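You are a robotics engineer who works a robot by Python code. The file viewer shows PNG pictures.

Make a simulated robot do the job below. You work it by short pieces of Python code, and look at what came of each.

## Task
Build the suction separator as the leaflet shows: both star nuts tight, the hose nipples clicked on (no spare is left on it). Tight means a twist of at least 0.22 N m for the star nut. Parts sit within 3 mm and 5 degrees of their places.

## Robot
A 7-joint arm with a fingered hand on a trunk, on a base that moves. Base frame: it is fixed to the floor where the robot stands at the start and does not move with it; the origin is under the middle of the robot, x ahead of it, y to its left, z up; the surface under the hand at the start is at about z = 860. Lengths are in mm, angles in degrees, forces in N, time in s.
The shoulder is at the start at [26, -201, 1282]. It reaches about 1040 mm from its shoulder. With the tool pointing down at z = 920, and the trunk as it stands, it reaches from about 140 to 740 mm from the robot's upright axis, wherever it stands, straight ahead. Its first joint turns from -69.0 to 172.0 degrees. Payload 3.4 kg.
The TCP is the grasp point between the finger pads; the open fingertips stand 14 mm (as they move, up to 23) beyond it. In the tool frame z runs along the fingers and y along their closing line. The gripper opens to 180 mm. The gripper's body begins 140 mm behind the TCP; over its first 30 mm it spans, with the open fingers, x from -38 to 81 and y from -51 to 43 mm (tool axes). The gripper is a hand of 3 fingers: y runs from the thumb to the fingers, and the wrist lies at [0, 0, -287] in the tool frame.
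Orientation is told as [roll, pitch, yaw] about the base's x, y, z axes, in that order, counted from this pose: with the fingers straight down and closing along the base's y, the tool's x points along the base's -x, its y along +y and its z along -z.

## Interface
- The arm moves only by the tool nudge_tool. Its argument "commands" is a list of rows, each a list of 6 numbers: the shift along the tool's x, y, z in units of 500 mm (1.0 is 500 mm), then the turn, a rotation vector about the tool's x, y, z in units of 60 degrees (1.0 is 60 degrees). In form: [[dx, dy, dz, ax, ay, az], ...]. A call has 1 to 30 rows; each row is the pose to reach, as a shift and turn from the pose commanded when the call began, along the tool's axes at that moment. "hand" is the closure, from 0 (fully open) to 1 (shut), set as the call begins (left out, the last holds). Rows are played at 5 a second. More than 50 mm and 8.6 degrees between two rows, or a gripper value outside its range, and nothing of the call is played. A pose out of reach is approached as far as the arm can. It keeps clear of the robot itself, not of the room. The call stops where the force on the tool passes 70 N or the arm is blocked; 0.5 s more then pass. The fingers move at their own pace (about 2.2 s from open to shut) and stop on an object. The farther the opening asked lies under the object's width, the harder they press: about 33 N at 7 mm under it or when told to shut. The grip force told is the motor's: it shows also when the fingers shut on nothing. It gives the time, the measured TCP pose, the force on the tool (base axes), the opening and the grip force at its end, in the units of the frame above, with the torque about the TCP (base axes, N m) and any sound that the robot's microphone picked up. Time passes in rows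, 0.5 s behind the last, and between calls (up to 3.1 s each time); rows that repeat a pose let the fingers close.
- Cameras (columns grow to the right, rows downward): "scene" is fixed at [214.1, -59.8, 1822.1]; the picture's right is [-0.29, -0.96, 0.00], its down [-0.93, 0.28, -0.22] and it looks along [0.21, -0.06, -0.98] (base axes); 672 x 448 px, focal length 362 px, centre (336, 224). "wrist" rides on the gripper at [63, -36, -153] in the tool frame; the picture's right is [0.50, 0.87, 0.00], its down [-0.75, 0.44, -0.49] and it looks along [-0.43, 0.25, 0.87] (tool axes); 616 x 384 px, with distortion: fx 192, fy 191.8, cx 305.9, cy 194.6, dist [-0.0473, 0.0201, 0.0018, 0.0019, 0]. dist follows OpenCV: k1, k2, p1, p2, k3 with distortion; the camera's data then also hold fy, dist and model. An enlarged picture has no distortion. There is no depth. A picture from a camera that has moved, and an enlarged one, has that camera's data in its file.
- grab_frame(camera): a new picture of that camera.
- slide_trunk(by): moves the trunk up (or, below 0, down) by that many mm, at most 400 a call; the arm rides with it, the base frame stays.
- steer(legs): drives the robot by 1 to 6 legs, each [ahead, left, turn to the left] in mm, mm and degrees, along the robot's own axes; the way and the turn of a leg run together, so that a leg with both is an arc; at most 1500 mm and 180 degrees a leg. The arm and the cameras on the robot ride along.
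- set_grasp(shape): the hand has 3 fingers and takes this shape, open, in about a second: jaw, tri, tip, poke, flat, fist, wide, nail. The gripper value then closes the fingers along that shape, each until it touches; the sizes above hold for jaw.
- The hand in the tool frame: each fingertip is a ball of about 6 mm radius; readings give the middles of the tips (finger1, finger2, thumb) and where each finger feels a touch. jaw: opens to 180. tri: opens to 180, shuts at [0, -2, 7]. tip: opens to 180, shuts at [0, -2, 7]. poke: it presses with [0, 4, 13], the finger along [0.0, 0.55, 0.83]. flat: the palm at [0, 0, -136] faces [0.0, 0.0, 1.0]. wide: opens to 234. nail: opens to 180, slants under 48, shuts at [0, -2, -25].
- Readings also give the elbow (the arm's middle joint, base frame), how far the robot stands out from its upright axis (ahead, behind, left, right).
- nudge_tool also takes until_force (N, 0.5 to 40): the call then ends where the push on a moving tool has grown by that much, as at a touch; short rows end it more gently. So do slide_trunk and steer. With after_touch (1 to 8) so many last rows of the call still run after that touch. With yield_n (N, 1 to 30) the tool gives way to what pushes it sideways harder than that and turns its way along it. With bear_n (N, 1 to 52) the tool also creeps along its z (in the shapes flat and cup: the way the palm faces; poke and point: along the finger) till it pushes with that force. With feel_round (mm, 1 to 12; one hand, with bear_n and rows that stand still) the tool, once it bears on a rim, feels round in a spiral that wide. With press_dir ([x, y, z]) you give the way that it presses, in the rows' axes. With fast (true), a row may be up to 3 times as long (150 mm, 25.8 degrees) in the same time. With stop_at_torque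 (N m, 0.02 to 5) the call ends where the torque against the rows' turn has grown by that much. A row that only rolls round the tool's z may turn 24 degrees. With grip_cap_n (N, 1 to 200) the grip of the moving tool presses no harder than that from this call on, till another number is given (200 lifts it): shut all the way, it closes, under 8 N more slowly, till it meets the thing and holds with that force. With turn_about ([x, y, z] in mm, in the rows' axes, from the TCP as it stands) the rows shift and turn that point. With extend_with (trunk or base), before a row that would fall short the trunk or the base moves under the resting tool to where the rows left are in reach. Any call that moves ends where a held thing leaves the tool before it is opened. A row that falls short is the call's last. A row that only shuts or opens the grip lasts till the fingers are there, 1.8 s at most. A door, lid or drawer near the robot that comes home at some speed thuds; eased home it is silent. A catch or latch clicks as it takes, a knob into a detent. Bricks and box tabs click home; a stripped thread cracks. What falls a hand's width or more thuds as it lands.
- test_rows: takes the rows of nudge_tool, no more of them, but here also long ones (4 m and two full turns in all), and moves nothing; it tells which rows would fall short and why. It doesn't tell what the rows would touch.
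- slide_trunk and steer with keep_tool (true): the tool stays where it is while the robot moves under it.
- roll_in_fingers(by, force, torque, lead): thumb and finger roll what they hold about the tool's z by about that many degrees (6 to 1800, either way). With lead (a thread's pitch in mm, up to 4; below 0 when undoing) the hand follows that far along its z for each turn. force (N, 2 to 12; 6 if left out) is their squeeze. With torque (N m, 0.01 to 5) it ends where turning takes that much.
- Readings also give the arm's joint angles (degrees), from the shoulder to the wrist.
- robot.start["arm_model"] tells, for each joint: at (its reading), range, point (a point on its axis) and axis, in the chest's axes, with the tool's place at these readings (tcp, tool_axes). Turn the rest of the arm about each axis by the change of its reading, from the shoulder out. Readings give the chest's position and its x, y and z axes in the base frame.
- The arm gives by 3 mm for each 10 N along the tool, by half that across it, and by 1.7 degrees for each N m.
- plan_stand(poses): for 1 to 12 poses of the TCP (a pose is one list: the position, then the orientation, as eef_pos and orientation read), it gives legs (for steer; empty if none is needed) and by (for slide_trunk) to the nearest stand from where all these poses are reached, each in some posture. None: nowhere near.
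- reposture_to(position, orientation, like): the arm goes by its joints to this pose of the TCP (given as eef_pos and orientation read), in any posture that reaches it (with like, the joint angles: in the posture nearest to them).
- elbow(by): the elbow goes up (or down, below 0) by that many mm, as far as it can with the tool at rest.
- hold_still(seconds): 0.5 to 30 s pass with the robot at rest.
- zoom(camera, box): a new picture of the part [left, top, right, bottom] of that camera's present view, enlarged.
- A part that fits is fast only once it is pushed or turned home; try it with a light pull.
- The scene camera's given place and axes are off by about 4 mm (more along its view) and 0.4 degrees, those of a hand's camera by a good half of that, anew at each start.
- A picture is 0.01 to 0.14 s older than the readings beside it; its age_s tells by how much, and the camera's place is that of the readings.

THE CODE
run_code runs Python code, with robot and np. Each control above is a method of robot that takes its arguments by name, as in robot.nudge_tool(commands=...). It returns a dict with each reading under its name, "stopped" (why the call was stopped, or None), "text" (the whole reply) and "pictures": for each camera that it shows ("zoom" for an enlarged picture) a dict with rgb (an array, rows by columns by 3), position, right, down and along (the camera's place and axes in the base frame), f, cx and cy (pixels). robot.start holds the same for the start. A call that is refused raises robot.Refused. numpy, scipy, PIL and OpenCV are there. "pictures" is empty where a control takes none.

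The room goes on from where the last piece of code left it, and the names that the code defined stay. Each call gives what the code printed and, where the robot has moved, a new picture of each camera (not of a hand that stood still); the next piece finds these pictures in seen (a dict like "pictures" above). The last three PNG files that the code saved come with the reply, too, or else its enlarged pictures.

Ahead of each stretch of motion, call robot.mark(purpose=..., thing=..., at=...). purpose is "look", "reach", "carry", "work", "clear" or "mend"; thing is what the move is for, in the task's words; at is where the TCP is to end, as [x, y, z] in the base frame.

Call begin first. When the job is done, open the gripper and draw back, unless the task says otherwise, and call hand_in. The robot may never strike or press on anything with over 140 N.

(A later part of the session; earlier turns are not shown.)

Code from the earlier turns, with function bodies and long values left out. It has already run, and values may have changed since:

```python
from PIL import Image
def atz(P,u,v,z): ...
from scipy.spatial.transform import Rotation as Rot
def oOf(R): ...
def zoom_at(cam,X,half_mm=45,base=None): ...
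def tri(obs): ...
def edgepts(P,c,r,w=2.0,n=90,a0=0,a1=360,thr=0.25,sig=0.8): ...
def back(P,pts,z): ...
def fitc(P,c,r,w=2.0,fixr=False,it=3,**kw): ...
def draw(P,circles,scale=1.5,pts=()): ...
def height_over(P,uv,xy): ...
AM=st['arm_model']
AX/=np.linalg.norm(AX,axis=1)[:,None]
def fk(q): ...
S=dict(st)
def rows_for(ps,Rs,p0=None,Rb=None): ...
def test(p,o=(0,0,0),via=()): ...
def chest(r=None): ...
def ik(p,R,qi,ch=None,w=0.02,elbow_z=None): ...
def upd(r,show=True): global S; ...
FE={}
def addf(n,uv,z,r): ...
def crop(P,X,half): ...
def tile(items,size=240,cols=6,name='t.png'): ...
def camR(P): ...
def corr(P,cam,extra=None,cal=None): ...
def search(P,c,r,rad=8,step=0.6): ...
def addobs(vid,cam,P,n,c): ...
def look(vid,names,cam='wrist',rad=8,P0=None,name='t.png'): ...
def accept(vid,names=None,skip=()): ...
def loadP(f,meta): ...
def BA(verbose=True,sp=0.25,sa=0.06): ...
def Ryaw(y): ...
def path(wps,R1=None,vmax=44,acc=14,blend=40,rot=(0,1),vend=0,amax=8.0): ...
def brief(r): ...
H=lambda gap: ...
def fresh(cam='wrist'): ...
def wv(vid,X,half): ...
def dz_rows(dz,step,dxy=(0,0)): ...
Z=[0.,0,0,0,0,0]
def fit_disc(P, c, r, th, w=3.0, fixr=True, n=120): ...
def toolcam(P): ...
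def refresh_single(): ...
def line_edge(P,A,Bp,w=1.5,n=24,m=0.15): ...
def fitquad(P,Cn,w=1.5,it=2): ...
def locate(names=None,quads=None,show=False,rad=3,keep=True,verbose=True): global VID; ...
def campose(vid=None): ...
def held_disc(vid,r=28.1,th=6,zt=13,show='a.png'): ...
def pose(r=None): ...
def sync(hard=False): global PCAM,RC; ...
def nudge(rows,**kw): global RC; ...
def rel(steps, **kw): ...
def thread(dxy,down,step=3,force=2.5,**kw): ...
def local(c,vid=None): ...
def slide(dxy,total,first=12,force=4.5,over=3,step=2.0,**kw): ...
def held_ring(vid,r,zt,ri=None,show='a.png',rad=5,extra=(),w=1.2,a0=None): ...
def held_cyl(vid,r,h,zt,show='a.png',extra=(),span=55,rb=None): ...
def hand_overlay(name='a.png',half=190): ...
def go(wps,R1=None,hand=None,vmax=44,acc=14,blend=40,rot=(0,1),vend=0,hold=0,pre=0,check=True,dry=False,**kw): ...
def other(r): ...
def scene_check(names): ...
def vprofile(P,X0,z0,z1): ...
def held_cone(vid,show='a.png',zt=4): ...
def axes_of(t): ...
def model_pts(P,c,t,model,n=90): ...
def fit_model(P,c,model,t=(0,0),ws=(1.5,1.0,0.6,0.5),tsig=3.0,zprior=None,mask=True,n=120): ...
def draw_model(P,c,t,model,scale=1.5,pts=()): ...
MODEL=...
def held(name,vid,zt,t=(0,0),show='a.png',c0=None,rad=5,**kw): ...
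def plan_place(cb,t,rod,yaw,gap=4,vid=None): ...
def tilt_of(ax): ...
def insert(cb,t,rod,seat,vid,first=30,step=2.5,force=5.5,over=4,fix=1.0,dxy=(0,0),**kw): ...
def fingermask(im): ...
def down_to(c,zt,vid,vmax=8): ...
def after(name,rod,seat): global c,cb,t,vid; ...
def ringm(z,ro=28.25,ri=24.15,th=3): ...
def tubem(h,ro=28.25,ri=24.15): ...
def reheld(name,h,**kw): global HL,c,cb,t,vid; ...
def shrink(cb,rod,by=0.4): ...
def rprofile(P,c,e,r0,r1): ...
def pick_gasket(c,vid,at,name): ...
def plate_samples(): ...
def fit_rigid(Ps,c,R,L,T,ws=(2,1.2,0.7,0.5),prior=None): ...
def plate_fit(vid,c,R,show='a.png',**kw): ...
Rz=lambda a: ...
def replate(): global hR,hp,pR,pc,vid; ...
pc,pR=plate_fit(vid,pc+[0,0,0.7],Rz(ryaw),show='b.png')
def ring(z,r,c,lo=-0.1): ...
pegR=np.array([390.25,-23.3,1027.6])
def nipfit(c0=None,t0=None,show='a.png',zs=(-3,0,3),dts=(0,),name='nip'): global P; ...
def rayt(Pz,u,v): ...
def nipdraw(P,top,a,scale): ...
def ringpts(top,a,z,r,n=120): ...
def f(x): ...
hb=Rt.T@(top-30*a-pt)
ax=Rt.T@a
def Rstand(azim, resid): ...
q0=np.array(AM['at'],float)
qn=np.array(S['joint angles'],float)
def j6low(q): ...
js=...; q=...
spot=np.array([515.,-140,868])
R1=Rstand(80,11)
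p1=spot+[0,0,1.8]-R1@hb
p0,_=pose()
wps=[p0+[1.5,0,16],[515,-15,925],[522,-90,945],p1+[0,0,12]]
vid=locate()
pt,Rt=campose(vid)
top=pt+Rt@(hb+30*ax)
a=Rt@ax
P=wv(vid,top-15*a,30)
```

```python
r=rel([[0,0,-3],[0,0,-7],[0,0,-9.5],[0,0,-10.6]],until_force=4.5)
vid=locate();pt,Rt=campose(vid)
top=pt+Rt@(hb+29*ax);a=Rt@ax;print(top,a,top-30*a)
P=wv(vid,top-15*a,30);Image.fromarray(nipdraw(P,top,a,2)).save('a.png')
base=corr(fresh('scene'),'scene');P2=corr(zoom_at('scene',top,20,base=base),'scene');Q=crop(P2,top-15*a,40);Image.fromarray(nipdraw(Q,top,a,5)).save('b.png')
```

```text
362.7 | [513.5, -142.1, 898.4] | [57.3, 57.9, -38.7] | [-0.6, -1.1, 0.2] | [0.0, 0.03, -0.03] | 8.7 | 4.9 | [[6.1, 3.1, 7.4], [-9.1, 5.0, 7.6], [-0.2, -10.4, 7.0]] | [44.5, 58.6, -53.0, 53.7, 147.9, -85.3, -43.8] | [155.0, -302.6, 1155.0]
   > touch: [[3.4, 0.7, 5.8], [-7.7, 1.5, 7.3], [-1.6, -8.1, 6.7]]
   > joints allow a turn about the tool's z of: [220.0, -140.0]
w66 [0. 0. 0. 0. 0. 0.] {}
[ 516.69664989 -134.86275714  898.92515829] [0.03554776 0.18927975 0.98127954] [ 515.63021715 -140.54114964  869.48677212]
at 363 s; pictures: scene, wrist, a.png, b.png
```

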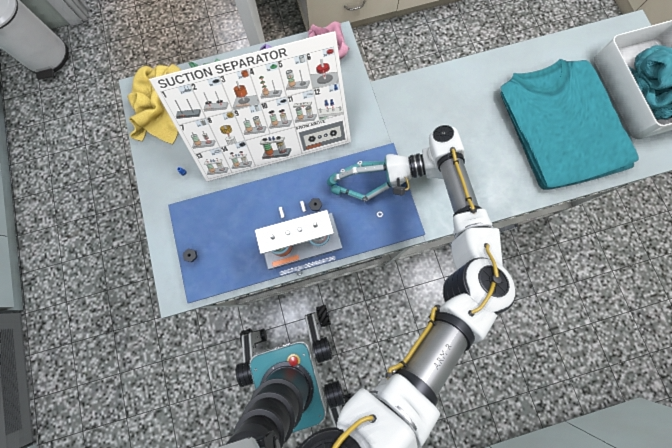

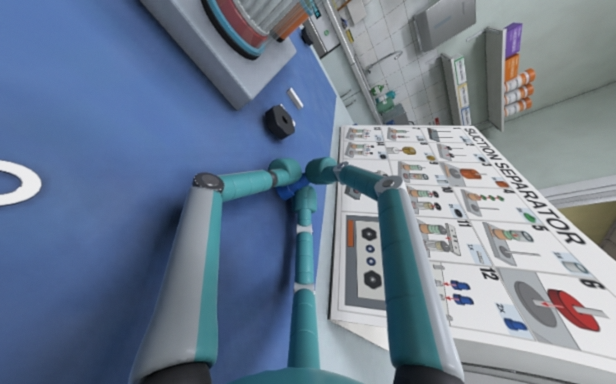

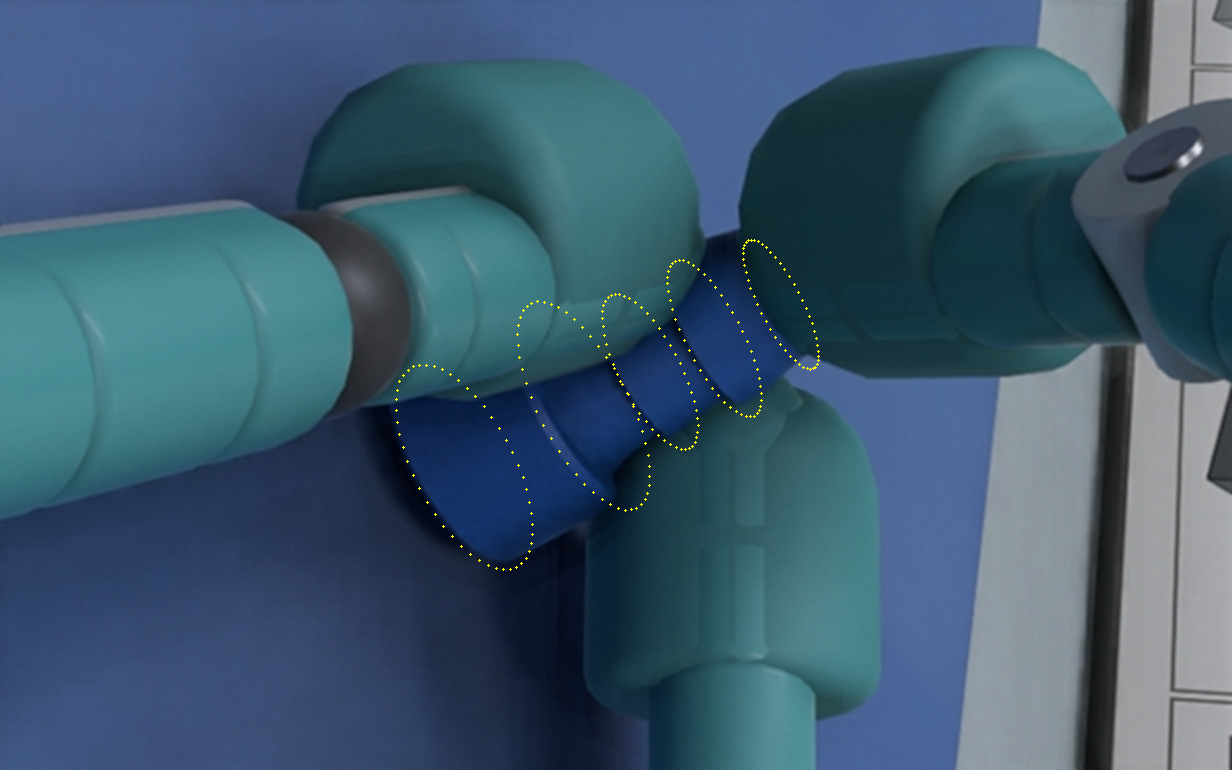

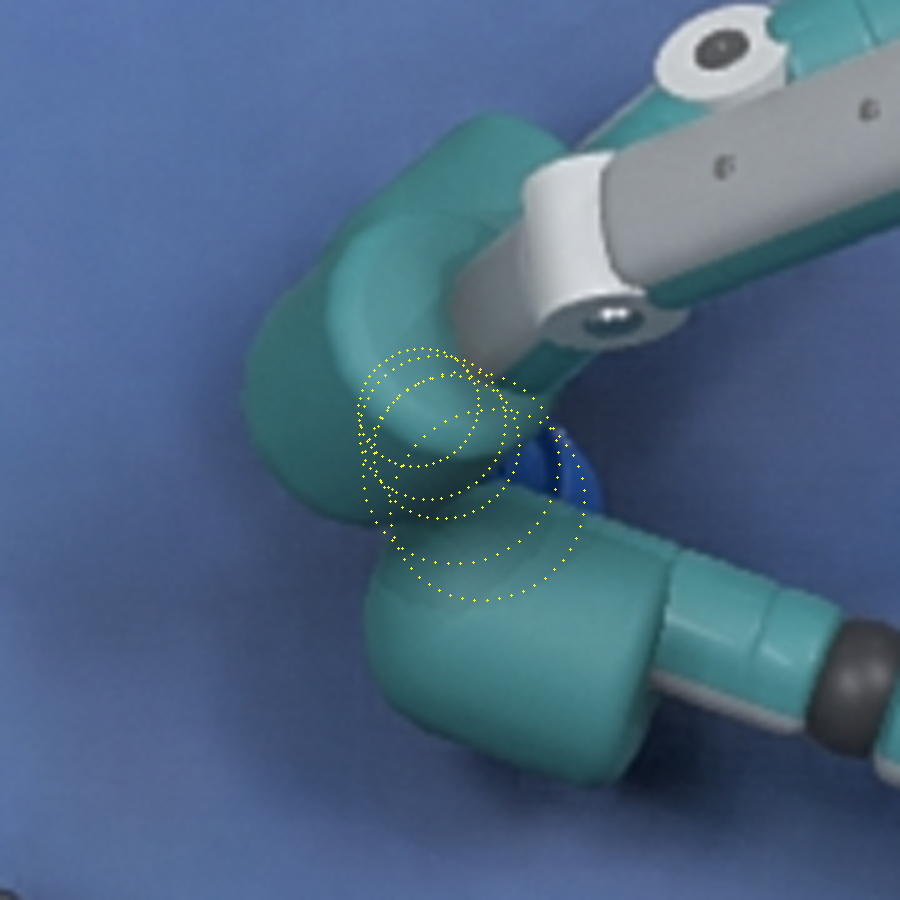

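```python
rel([[0,0,0],[0,0,1],[0,0,2]],hand=H(30))
vid=locate();pt,Rt=campose(vid)
top=np.array([515.6,-141,898]);a=np.array([0,0,1.])
P=wv(vid,top-15*a,30);Image.fromarray(nipdraw(P,top,a,2)).save('a.png')
```

```text
364.6 | [514.0, -141.7, 900.0] | [57.1, 57.9, -38.8] | [0.0, 0.0, -0.7] | [-0.04, 0.03, 0.02] | 31.2 | 0.1 | [[17.8, 9.9, 7.3], [-19.0, 11.0, 7.3], [0.2, -21.7, 6.6]] | [44.5, 59.0, -53.0, 54.4, 148.1, -85.0, -43.5] | [154.9, -301.0, 1157.3]
   > joints allow a turn about the tool's z of: [220.0, -140.0]
w67 [0. 0. 0. 0. 0. 0.] {}
at 365 s; pictures: scene, wrist, a.png
```

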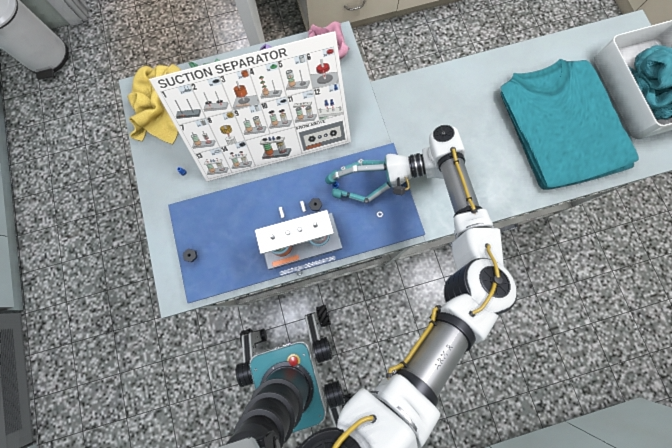

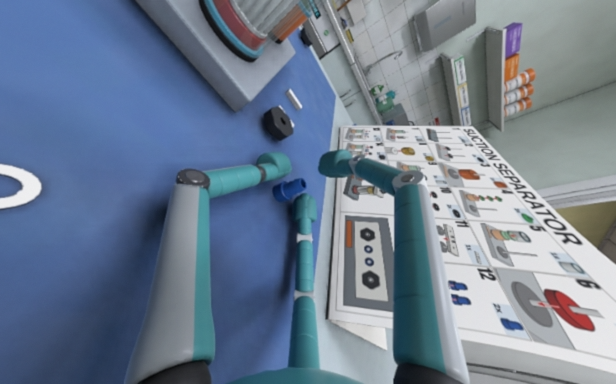

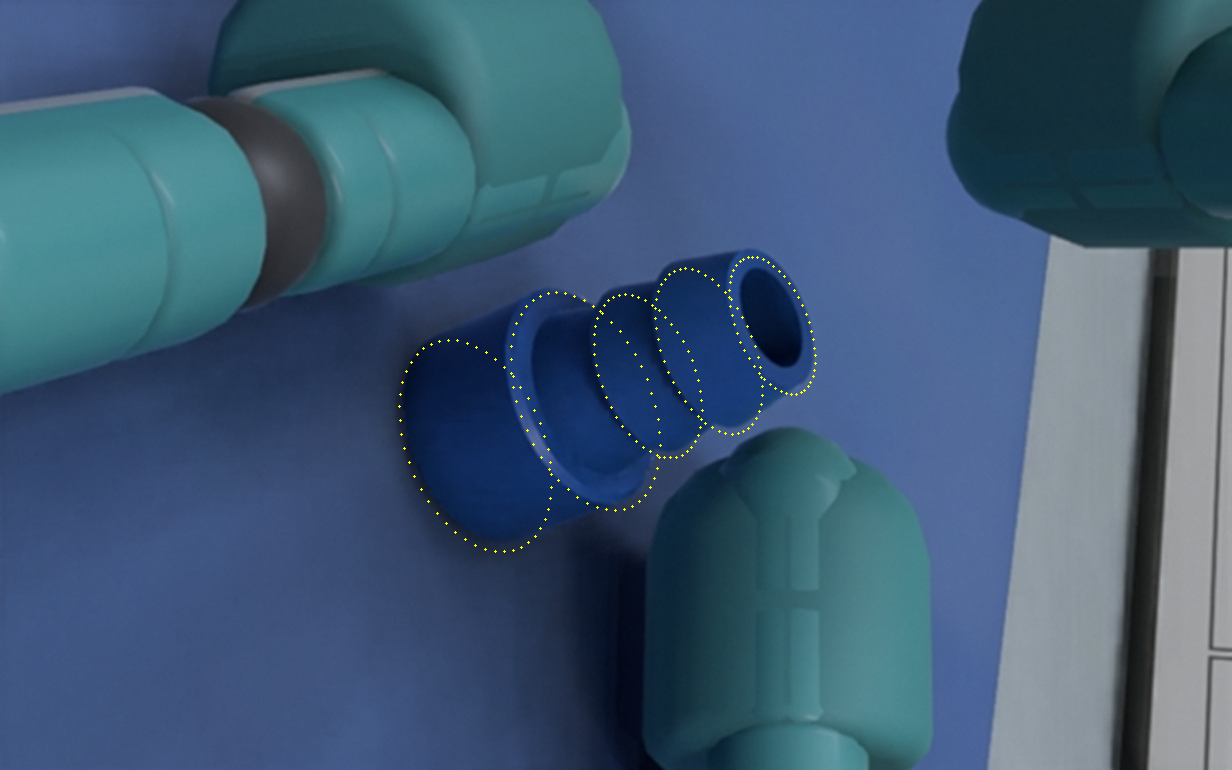

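```python
g=np.array([515.2,-141,898.0])
robot.mark(purpose='reach',thing='hose nipple',at=[515.2,-141,890])
p0,_=pose()
go([p0+[0,0,14],g+[0,0,20]],Ryaw(-60),rot=(0.0,1),blend=5,vmax=6,acc=3)
vid=locate();pt,Rt=campose(vid)
MODEL['nip']['m']=[(0,3.92,'all'),(0,5.47,'all'),(-18.25,9.1,'near'),(-29.5,9.08,'near')]
P=wv(vid,g-[0,0,10],18);c1=search(P,g,3.92,rad=5,step=0.3)
c,t,info,sd=fit_model(P,c1,MODEL['nip']['m'],ws=(0.8,0.5,0.4),zprior=(897.9,0.2));print(c,t,info,pt)
Image.fromarray(draw_model(P,c,t,MODEL['nip']['m'],scale=2)).save('a.png')
```

```text
367.6 | [514.5, -142.6, 918.0] | [0.2, 0.0, -60.2] | [-1.6, -0.8, 0.3] | [0.0, -0.03, 0.0] | 31.2 | 0.1 | [[17.8, 9.9, 7.3], [-19.0, 11.0, 7.3], [0.2, -21.7, 6.6]] | [66.8, 61.3, -74.2, 106.1, 77.4, -88.0, 13.4] | [184.1, -310.7, 1226.1]
   > joints allow a turn about the tool's z of: [160.0, -180.0]
w68 [ 0.07 -0.01  0.05 -0.    0.01  0.  ] {'washR': 0.0}
[ 514.26570104 -141.41900521  897.86836368] [-0.28726323 -0.28304482] {'0/3.92': (120, -0.0), '0/5.47': (120, -0.01), '-18.25/9.1': (40, 0.02), '-29.5/9.08': (30, -0.04)} [ 514.73933719 -141.72708676  917.26819032]
at 368 s; pictures: scene, wrist, a.png
```

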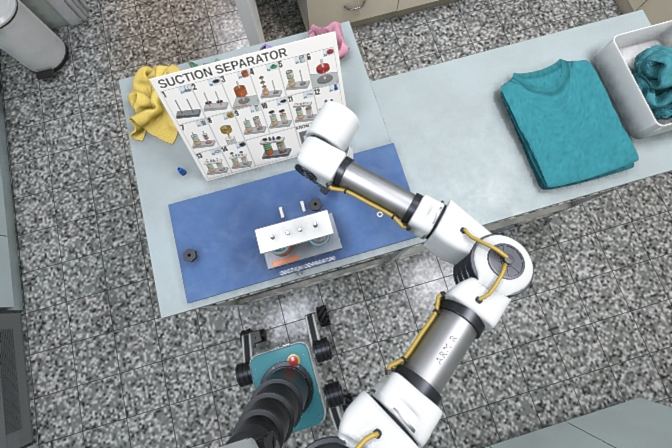

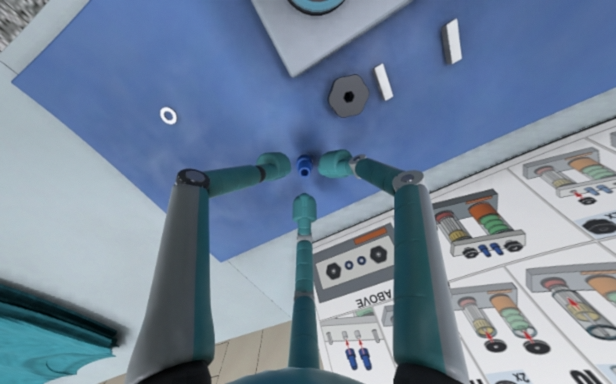

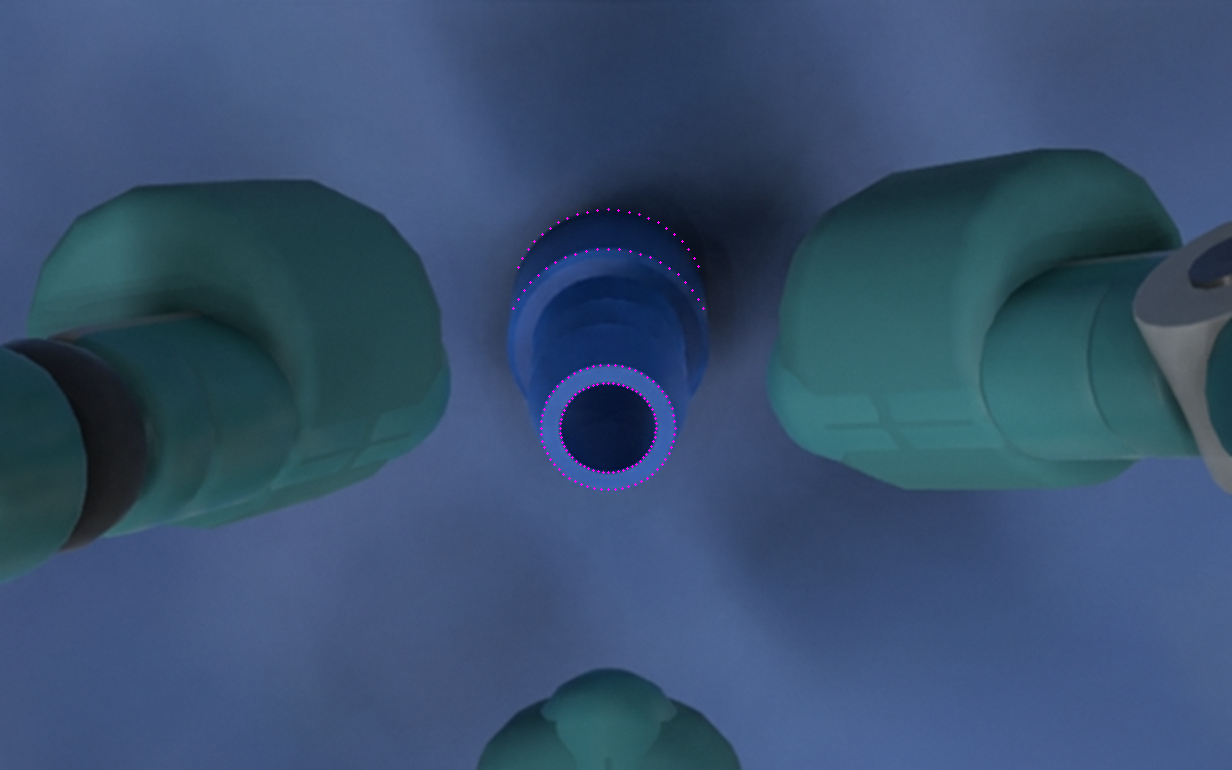

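```python
g=c.copy()
down_to(g,-6.0,vid)
nudge([Z,Z,Z,Z],hand=H(3),grip_cap_n=5)
vid=locate()
c,cb,t=held('nip',vid,-6,rad=0,ws=(1.2,0.8,0.5,0.4))
```

```text
369.4 | [516.1, -140.4, 892.3] | [0.0, 0.0, -60.1] | [-0.8, -0.3, 0.4] | [-0.03, -0.04, 0.01] | 31.2 | 0.0 | [[17.8, 9.9, 7.3], [-19.0, 11.0, 7.3], [0.2, -21.7, 6.6]] | [64.6, 60.5, -75.0, 105.0, 75.4, -85.8, 13.4] | [181.8, -302.5, 1219.6]
   > joints allow a turn about the tool's z of: [160.0, -180.0]
371.2 | [516.4, -140.5, 892.5] | [0.0, -0.1, -60.0] | [-0.6, 1.0, -0.2] | [0.02, -0.02, -0.02] | 9.7 | 3.6 | [[9.8, 5.1, 6.8], [-10.1, 6.6, 6.3], [0.9, -11.5, 7.8]] | [64.6, 60.5, -75.0, 105.0, 75.4, -85.7, 13.4] | [187.8, -304.1, 1219.5]
   > mean force: [-0.01, -0.12, 0.58]
   > touch: [[6.0, 3.2, 9.0], [-7.0, 3.3, 8.9], [-0.8, -7.1, 8.0]]
   > joints allow a turn about the tool's z of: [160.0, -180.0]
w69 [ 0.45  0.59  0.61 -0.05  0.06 -0.02] {'washR': 0.2}
nip top [-0.58 -0.01 -6.76] [ 514.07 -140.55  898.4 ] bot [ 514.25 -140.78  868.4 ] tilt [-0.43 -0.34] sd [0.17 0.11 0.41 0.33 0.22] {'0/3.92': (120, -0.0), '0/5.47': (93, 0.0), '-18.25/9.1': (14, 0.04), '-29.5/9.08': (16, -0.02)} tool [ 513.79 -140.06  891.64] [-6.00e-02 -1.00e-01 -6.01e+01]
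at 371 s; pictures: scene, wrist, a.png
```

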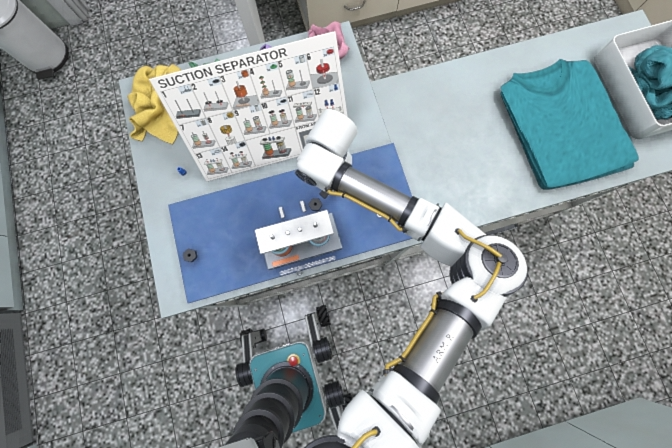

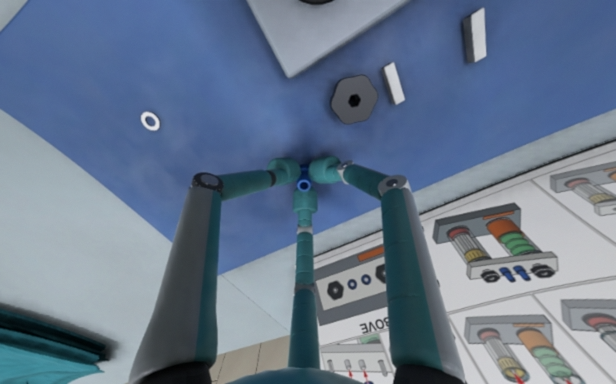

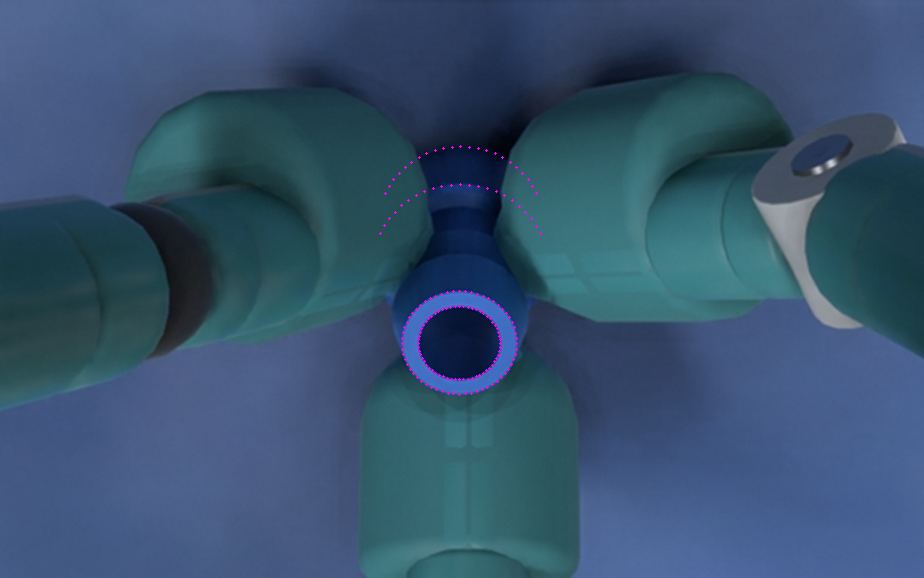

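```python
tg,R1,(hb,ax)=plan_place(cb,t,pegR,-60,gap=5,vid=vid);print(tg,oOf(R1))
robot.mark(purpose='carry',thing='hose nipple',at=[float(tg[0]),float(tg[1]),float(tg[2]-15)])
p0,_=pose()
go([p0+[0,0,70],[490,-90,1075],[tg[0]+12,tg[1]-5,1080],tg+[1.0,0,0]],R1,blend=[40,50,14],vmax=40)
reheld('nip',30,rad=0,ws=(1.2,0.8,0.5,0.4));print('offset',(pegR-cb).round(2))
```

```text
[ 389.92316412  -22.79154637 1055.8456351 ] [ -0.08808329   0.52005296 -60.        ]
373.9 | [389.5, -24.0, 1055.7] | [0.1, 0.5, -59.6] | [0.2, 0.2, -0.3] | [-0.05, 0.01, -0.02] | 10.1 | 4.0 | [[9.8, 5.1, 6.8], [-8.8, 6.0, 6.9], [0.9, -11.5, 7.8]] | [77.0, 63.5, -67.1, 135.7, 93.5, -101.6, 40.9] | [183.8, -318.1, 1268.8]
   > touch: [[6.1, 2.1, 8.0], [-5.7, 2.8, 8.5], [-0.6, -5.8, 7.5]]
   > joints allow a turn about the tool's z of: [130.0, -210.0]
w70 [-0.61 -0.68 -0.03  0.06 -0.07  0.04] {'rodL': 0.3, 'rodR': 0.6, 'nipL': 0.1}
nip top [-0.45  0.24 -6.74] [ 390.91  -23.72 1061.67] bot [ 390.23  -23.51 1031.68] tilt [0.41 1.29] sd [0.18 0.1  0.42 0.42 0.23] {'0/3.92': (120, -0.01), '0/5.47': (85, 0.01), '-18.25/9.1': (14, 0.01), '-29.5/9.08': (15, -0.01)} tool [ 390.44  -23.39 1054.93] [ 2.000e-02  6.200e-01 -5.963e+01]
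offset [ 0.02  0.21 -4.08]
at 374 s; pictures: scene, wrist, a.png
```

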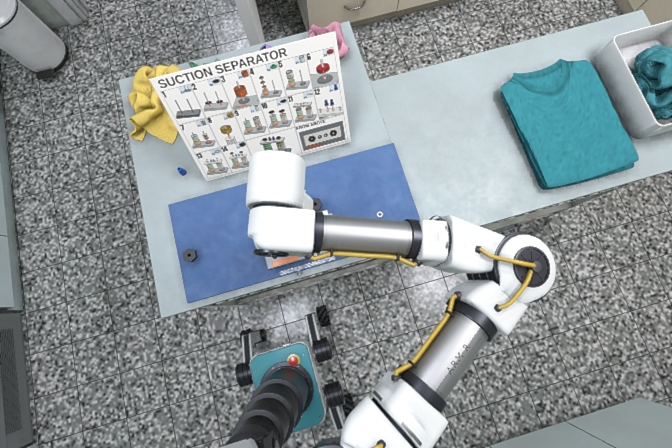

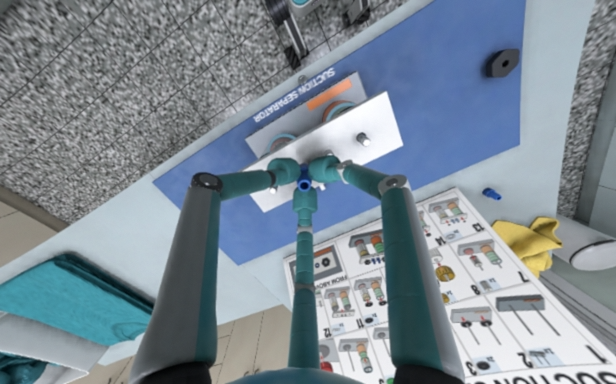

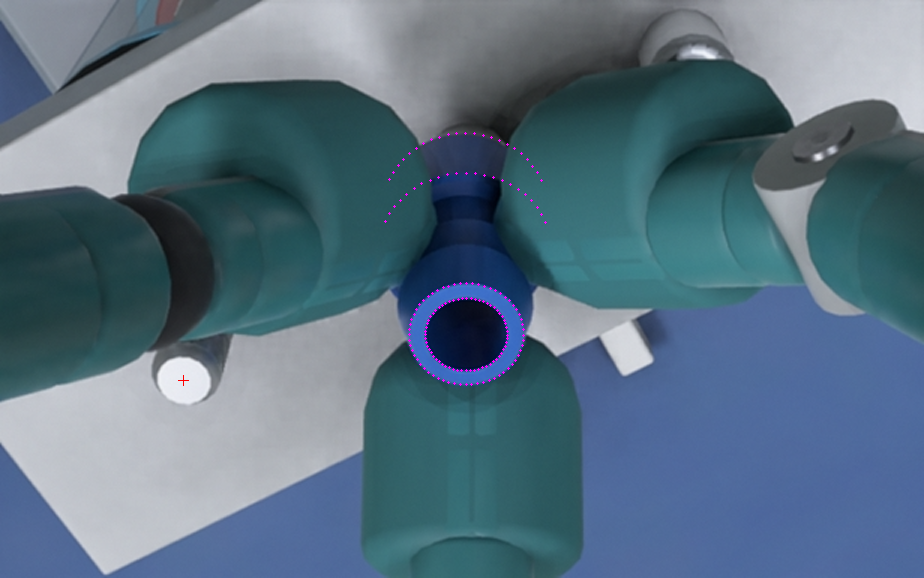

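```python
robot.mark(purpose='work',thing='hose nipple',at=[390.4,-23.4,1040.5])
r=rel([[0,0,-z] for z in (2,4,6,8,10,12,14,15.5,17)],until_force=7)
reheld('nip',30,rad=0,ws=(1.2,0.8,0.5,0.4));print('offset',(pegR-cb).round(2),'above seat',cb[2]-1017.5)
```

```text
376.1 | [390.8, -22.8, 1042.2] | [0.2, 0.6, -59.6] | [-0.5, 0.5, 5.1] | [-0.01, -0.04, 0.02] | 10.5 | 4.9 | [[9.8, 5.1, 6.8], [-9.2, 4.6, 7.5], [0.9, -11.5, 7.8]] | [75.3, 63.7, -68.0, 135.8, 91.3, -100.3, 40.5] | [180.8, -319.2, 1264.4]
   > touch: [[6.2, 2.3, 8.2], [-6.8, 2.7, 10.4], [0.2, -7.2, 6.9]]
   > joints allow a turn about the tool's z of: [130.0, -210.0]
   > heard: snap
w71 [ 0.43 -0.02  0.28  0.09 -0.07 -0.05] {'rodL': 0.7, 'rodR': 0.4, 'nipL': 0.4}
nip top [ 0.02 -0.5  -7.35] [ 390.    -23.18 1048.43] bot [ 390.14  -23.32 1018.43] tilt [-0.27 -0.27] sd [0.17 0.1  0.41 0.4  0.25] {'0/3.92': (120, -0.01), '0/5.47': (92, 0.0), '-18.25/9.1': (13, 0.04), '-29.5/9.08': (16, -0.02)} tool [ 390.41  -22.86 1041.08] [  0.16   0.62 -59.62]
offset [0.11 0.02 9.17] above seat 0.9291885518218805
at 376 s; pictures: scene, wrist, a.png
```

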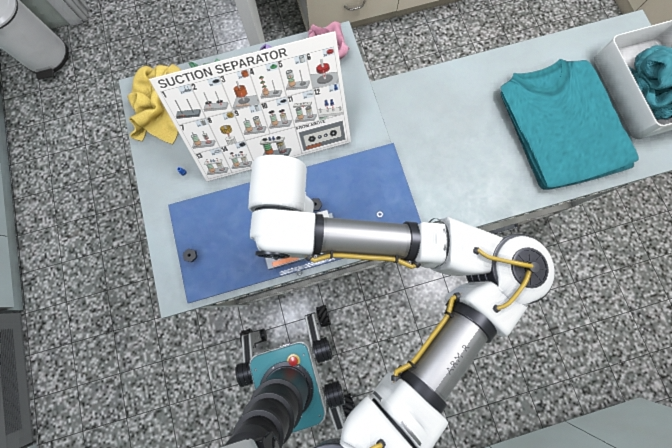

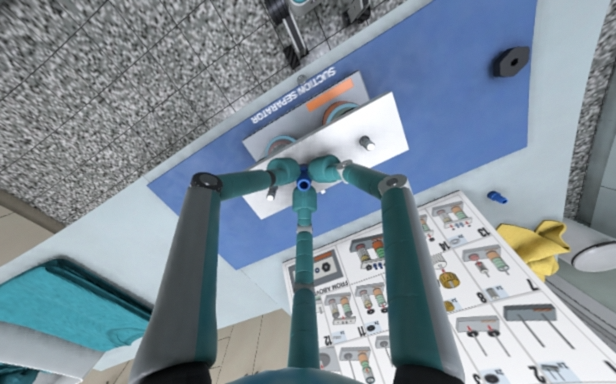

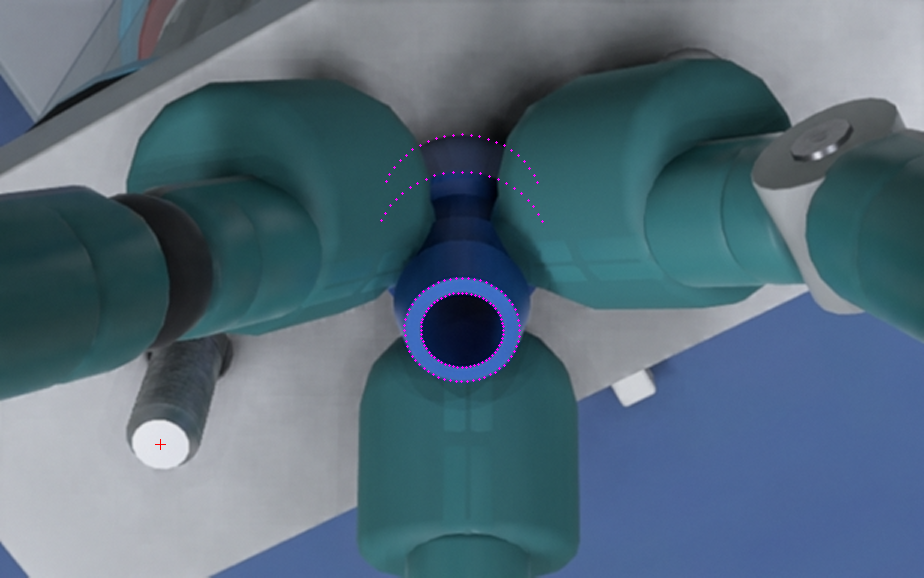

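```python
r=rel([[0,0,1.5],[0,0,3.0],[0,0,3.0],[0,0,3.0],[0,0,3.0]])
reheld('nip',30,rad=0,ws=(1.2,0.8,0.5,0.4));print('above seat',cb[2]-1017.5)
pc2,pR2=plate_fit(vid,pc,pR,show='b.png')
```

```text
377.2 | [390.8, -23.2, 1042.4] | [0.1, 0.6, -59.6] | [0.4, 1.2, 1.9] | [0.01, -0.02, -0.01] | 10.6 | 4.9 | [[9.8, 5.1, 6.8], [-7.9, 4.8, 6.1], [0.9, -11.5, 7.8]] | [75.4, 63.8, -67.9, 135.8, 91.5, -100.3, 40.4] | [180.1, -318.7, 1263.3]
   > mean force: [-0.31, 1.08, 1.92]
   > touch: [[5.8, 1.5, 7.9], [-7.9, 4.9, 12.8], [-0.1, -7.0, 7.6]]
   > joints allow a turn about the tool's z of: [130.0, -210.0]
w72 [ 0.44 -0.02  0.37  0.08 -0.06 -0.05] {'rodL': 0.6, 'rodR': 0.3, 'nipL': 0.4}
nip top [-0.04 -0.26 -7.2 ] [ 390.18  -23.5  1048.5 ] bot [ 390.27  -23.71 1018.51] tilt [-0.4  -0.16] sd [0.18 0.1  0.43 0.42 0.25] {'0/3.92': (120, -0.01), '0/5.47': (83, 0.0), '-18.25/9.1': (13, 0.05), '-29.5/9.08': (15, -0.03)} tool [ 390.36  -23.25 1041.31] [  0.09   0.65 -59.59]
above seat 1.0055075561801914
plate [ 390.66   -9.95 1017.16] [-0.02  0.56 -0.76] (294, 246) [0.03 0.05 0.09 0.09 0.13 0.04] in tool [11.04  6.95 24.28] tool [ 390.36  -23.25 1041.31] [  0.09   0.65 -59.59]
at 377 s; pictures: scene, wrist, a.png, b.png
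```

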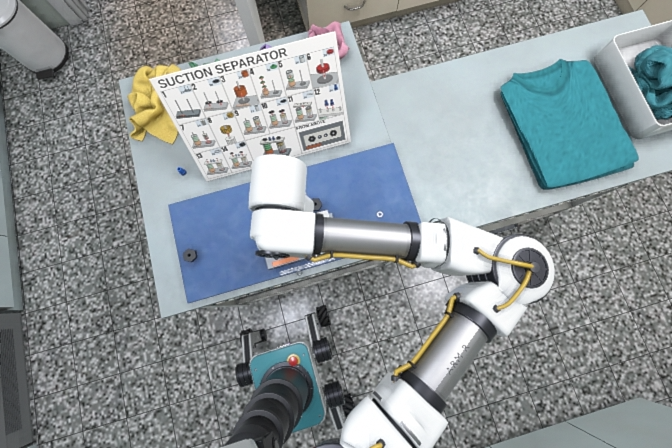

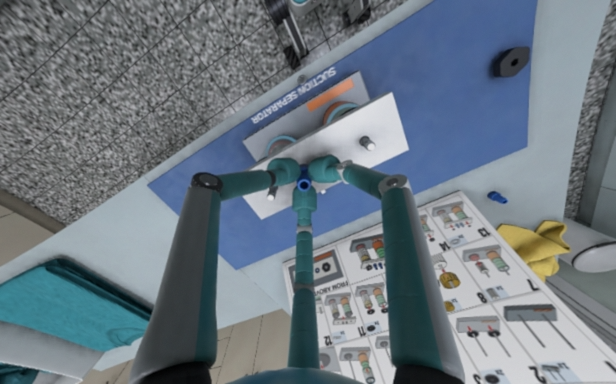

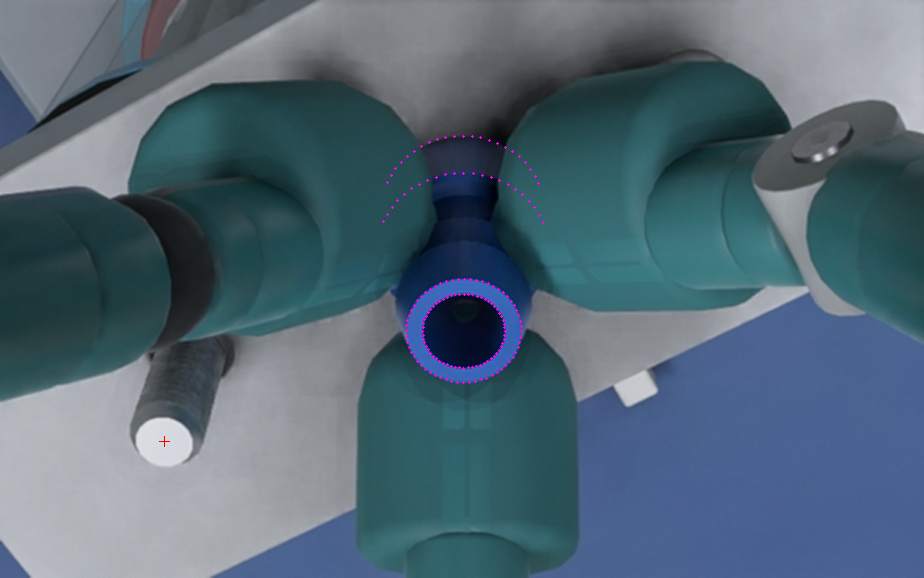

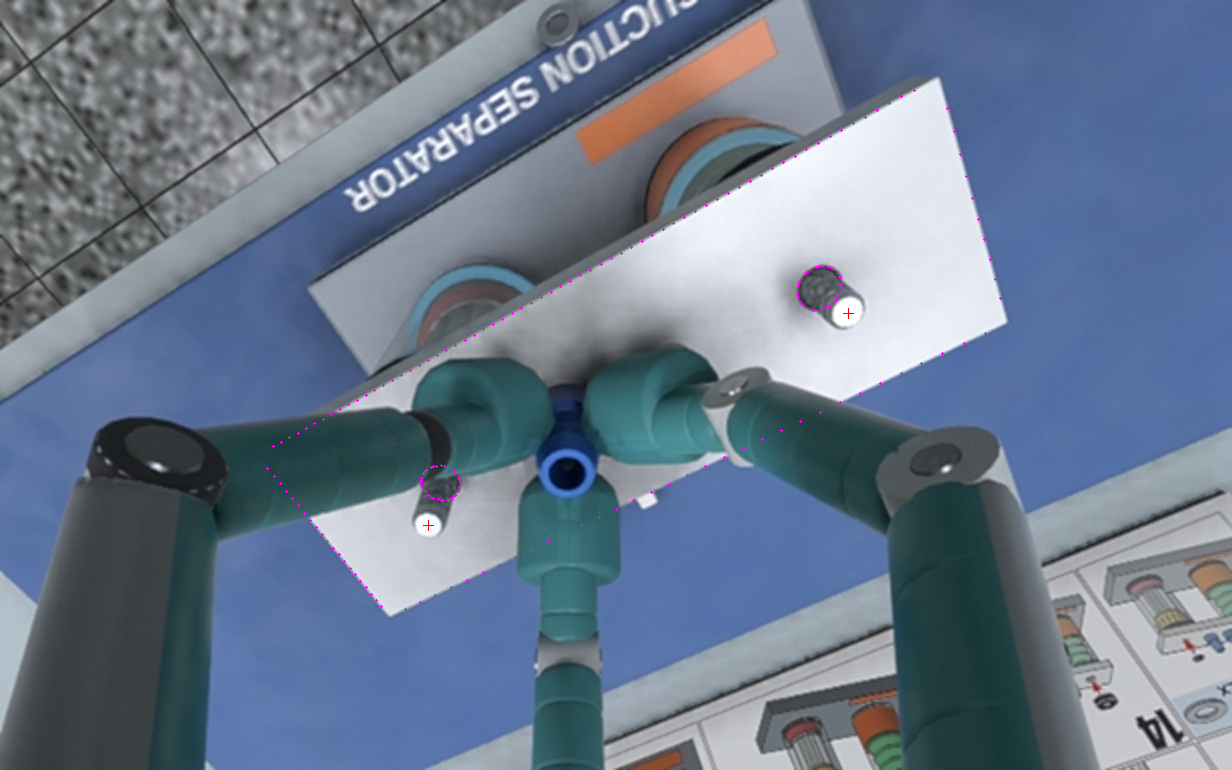

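```python
r=rel([[0,0,1.8],[0,0,3.2],[0,0,3.2],[0,0,3.2]])
reheld('nip',30,rad=0,ws=(1.5,0.8,0.5,0.4));print('above seat',cb[2]-1017.5)
pc2,pR2=plate_fit(vid,pc,pR,show=None)
```

```text
378.1 | [389.9, -23.5, 1044.9] | [0.1, 0.6, -59.6] | [0.1, 0.8, -0.7] | [-0.02, 0.0, -0.02] | 11.1 | 3.4 | [[9.8, 5.1, 6.8], [-9.3, 4.8, 6.9], [-0.2, -10.4, 5.2]] | [75.6, 63.7, -67.7, 135.8, 91.8, -100.6, 40.6] | [180.7, -319.6, 1266.7]
   > mean force: [0.22, -0.1, -1.27]
   > touch: [[5.5, 2.1, 6.2], [-8.4, 3.6, 12.1], [0.3, -6.3, 6.9]]
   > joints allow a turn about the tool's z of: [130.0, -210.0]
w73 [ 0.05  1.19 -0.35 -0.05 -0.04  0.01] {'rodL': 0.9, 'rodR': 0.2, 'nipL': 0.2, 'lab0': 0.9, 'lab1': 0.2, 'lab2': 0.1, 'lab3': 0.3}
nip top [-0.76  1.08 -6.5 ] [ 391.82  -23.71 1049.98] bot [ 390.65  -24.08 1020.01] tilt [-0.71  2.23] sd [0.18 0.1  0.42 0.41 0.27] {'0/3.92': (120, -0.0), '0/5.47': (84, 0.0), '-18.25/9.1': (12, 0.04), '-29.5/9.08': (17, -0.01)} tool [ 390.47  -23.53 1043.5 ] [ 4.00e-02  6.50e-01 -5.96e+01]
above seat 2.5096617731014703
plate [ 390.95  -10.28 1018.68] [-0.62  2.83 -0.88] (294, 254) [0.03 0.05 0.09 0.09 0.12 0.04] in tool [10.91  7.1  24.95] tool [ 390.47  -23.53 1043.5 ] [ 4.00e-02  6.50e-01 -5.96e+01]
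at 378 s; pictures: scene, wrist, a.png
```

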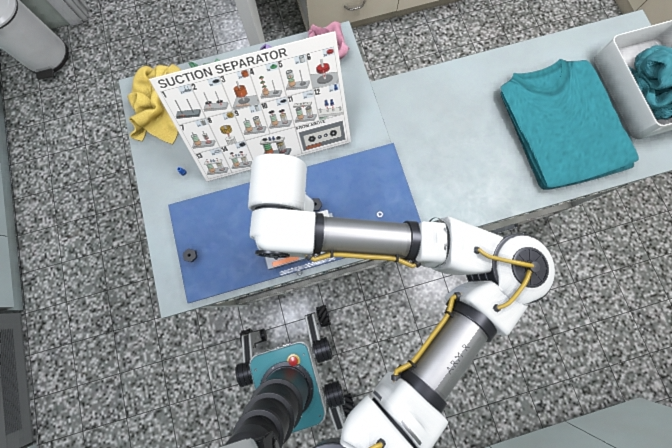

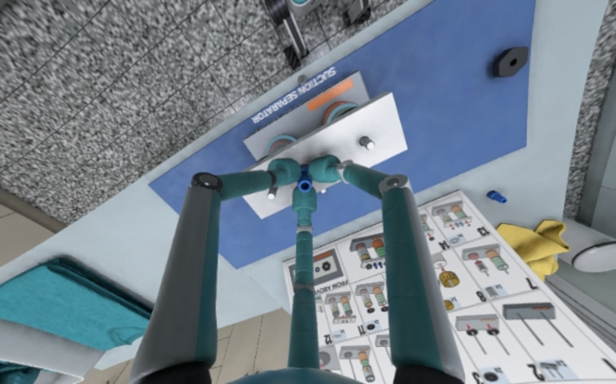

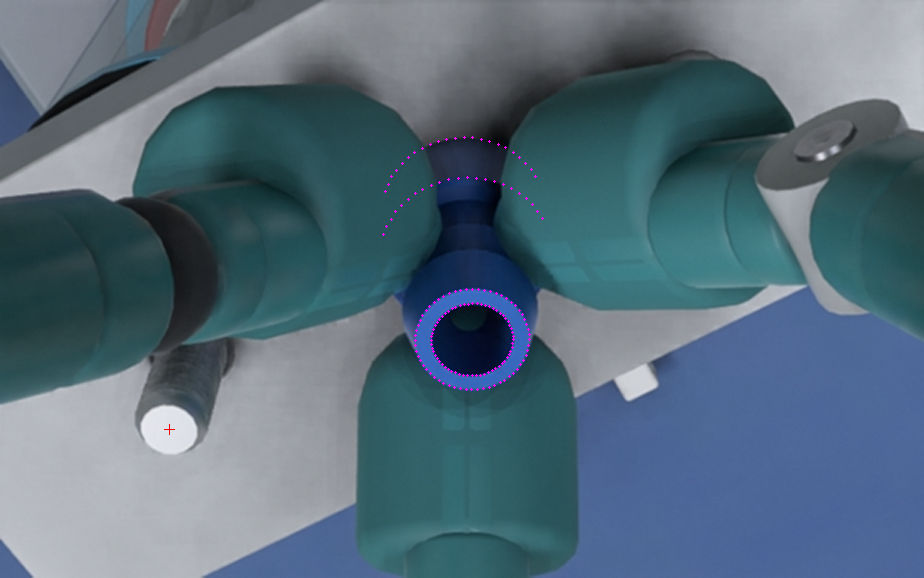

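```python
rel([[0,0,-1.5],[0,0,-2.6]])
robot.mark(purpose='clear',thing='hose nipple',at=[392,-22,1075])
base=corr(fresh('scene'),'scene')
print('leaflet corners',atz(base,150,78.5,1120),atz(base,207,180,861))
g=FE['nipL'][0].copy();print(g)
p0,_=pose()
wps=[p0+[0,0,48],[560,200,1075],[g[0]-8,g[1]+4,985],g+[0,0,22]]
go(wps,Ryaw(-60),blend=[14,80,40],dry=True)
go([g+[0,0,-6.5]],Ryaw(-60),dry=True)
q=np.array(S['joint angles'],float)
for p_ in path(wps,Ryaw(-60))[0][::2]+[g-[0,0,6]]:
    q,e,js=ik(p_,Ryaw(-60),q)
print(q.round(0),e,js[3:].round(0))
```

```text
379.0 | [391.6, -24.4, 1043.2] | [0.1, 0.6, -59.6] | [0.5, 1.0, 0.3] | [0.01, -0.02, -0.02] | 11.2 | 3.4 | [[10.0, 5.2, 7.0], [-7.7, 4.7, 7.8], [0.2, -9.4, 6.9]] | [75.4, 63.8, -67.8, 135.9, 91.6, -100.4, 40.5] | [180.8, -318.9, 1264.6]
   > touch: [[6.2, 2.0, 6.9], [-7.6, 3.9, 12.9], [-0.1, -5.9, 7.2]]
   > joints allow a turn about the tool's z of: [130.0, -210.0]
leaflet corners [ 786.35118355  196.70707062 1120.        ] [637.11901224 196.68746725 861.        ]
[678.14998162 255.97119969 889.6439853 ]
16 every row is in reach
fingertips at the last pose, as now bent (base frame): [[678.0, 266.0, 903.0], [687.0, 250.0, 903.0], [670.0, 249.0, 903.0]]
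13 every row is in reach
fingertips at the last pose, as now bent (base frame): [[678.0, 265.0, 874.0], [687.0, 250.0, 874.0], [670.0, 249.0, 874.0]]
[ 77.  -4. -85.  41.  77. -84.  15.] 0.002340790660470266 [[ 360.   75. 1218.]
 [ 462.  133. 1198.]
 [ 678.  256. 1171.]
 [ 678.  256. 1116.]]
at 379 s; pictures: scene, wrist
```

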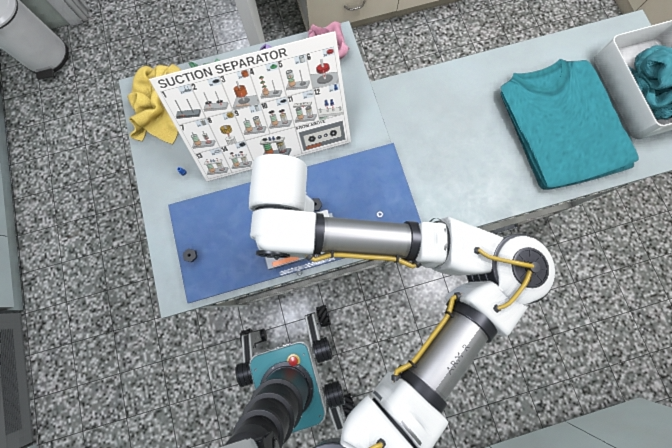

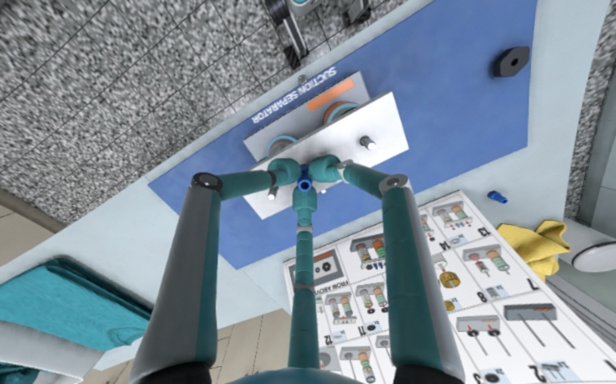

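```python
p0,_=pose()
go([p0+[0,0,32]],None,hand=H(23),pre=1,vmax=14,acc=7,vend=10,check=False)
vid=locate(verbose=False);pc2,pR2=plate_fit(vid,pc,pR,show=None)
nR,nRb,tR=held('nip',vid,0,c0=np.array([390.3,-23.6,1048.3]),rad=0,ws=(1.2,0.8,0.5,0.4))
robot.mark(purpose='reach',thing='hose nipple',at=[float(g[0]),float(g[1]),float(g[2]-6)])
p0,_=pose()
go([p0+[25,30,14],[570,215,1060],[g[0]-8,g[1]+4,975],g+[0,0,22]],Ryaw(-60),blend=[20,80,40],hand=H(28))
vid=locate(names=['rodL','rodR']);pt,Rt=campose(vid)
P=wv(vid,g-[0,0,10],18);c1=search(P,g,3.92,rad=5,step=0.3)
c,t,info,sd=fit_model(P,c1,MODEL['nip']['m'],ws=(0.8,0.5,0.4),tsig=0.5);print(c,t,info,pt)
Image.fromarray(draw_model(P,c,t,MODEL['nip']['m'],scale=2)).save('b.png')
```

```text
381.3 | [390.4, -23.4, 1074.7] | [0.1, 0.6, -59.6] | [0.7, -0.4, -0.7] | [0.01, -0.03, 0.05] | 24.7 | 0.1 | [[15.7, 9.5, 7.3], [-15.4, 8.4, 6.8], [-0.2, -17.8, 6.9]] | [78.5, 63.1, -65.3, 135.3, 96.2, -103.3, 41.3] | [186.6, -314.4, 1280.0]
   > joints allow a turn about the tool's z of: [130.0, -210.0]
plate [ 390.33  -10.01 1017.51] [-0.01  0.49 -0.81] (267, 243) [0.04 0.06 0.13 0.1  0.16 0.04] in tool [10.51  7.13 56.01] tool [ 389.78  -23.26 1073.39] [ 4.000e-02  6.600e-01 -5.963e+01]
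nip top [-0.74  0.03 25.34] [ 390.04  -23.62 1048.05] bot [ 390.2   -23.83 1018.05] tilt [-0.39 -0.3 ] sd [0.16 0.09 0.45 0.12 0.13] {'0/3.92': (120, 0.01), '0/5.47': (111, -0.0), '-18.25/9.1': (46, -0.0), '-29.5/9.08': (46, -0.01)} tool [ 389.78  -23.26 1073.39] [ 4.000e-02  6.600e-01 -5.963e+01]
385.5 | [681.9, 253.8, 909.8] | [-0.2, -0.2, -60.0] | [-0.2, 0.4, -1.2] | [-0.01, 0.0, 0.01] | 30.4 | 0.1 | [[18.1, 10.9, 7.5], [-18.5, 10.1, 7.6], [0.1, -21.0, 6.8]] | [79.3, -2.5, -84.5, 45.1, 77.5, -86.3, 17.3] | [363.3, 61.0, 1230.0]
   > joints allow a turn about the tool's z of: [160.0, -190.0]
w75 [0. 0. 0. 0. 0. 0.] {}
[677.37255954 255.55389602 890.22994198] [-0.14283005 -0.25759705] {'0/3.92': (120, 0.0), '0/5.47': (112, -0.0), '-18.25/9.1': (44, 0.01), '-29.5/9.08': (42, -0.02)} [679.83321972 253.70922151 910.49508121]
at 386 s; pictures: scene, wrist, a.png, b.png
```

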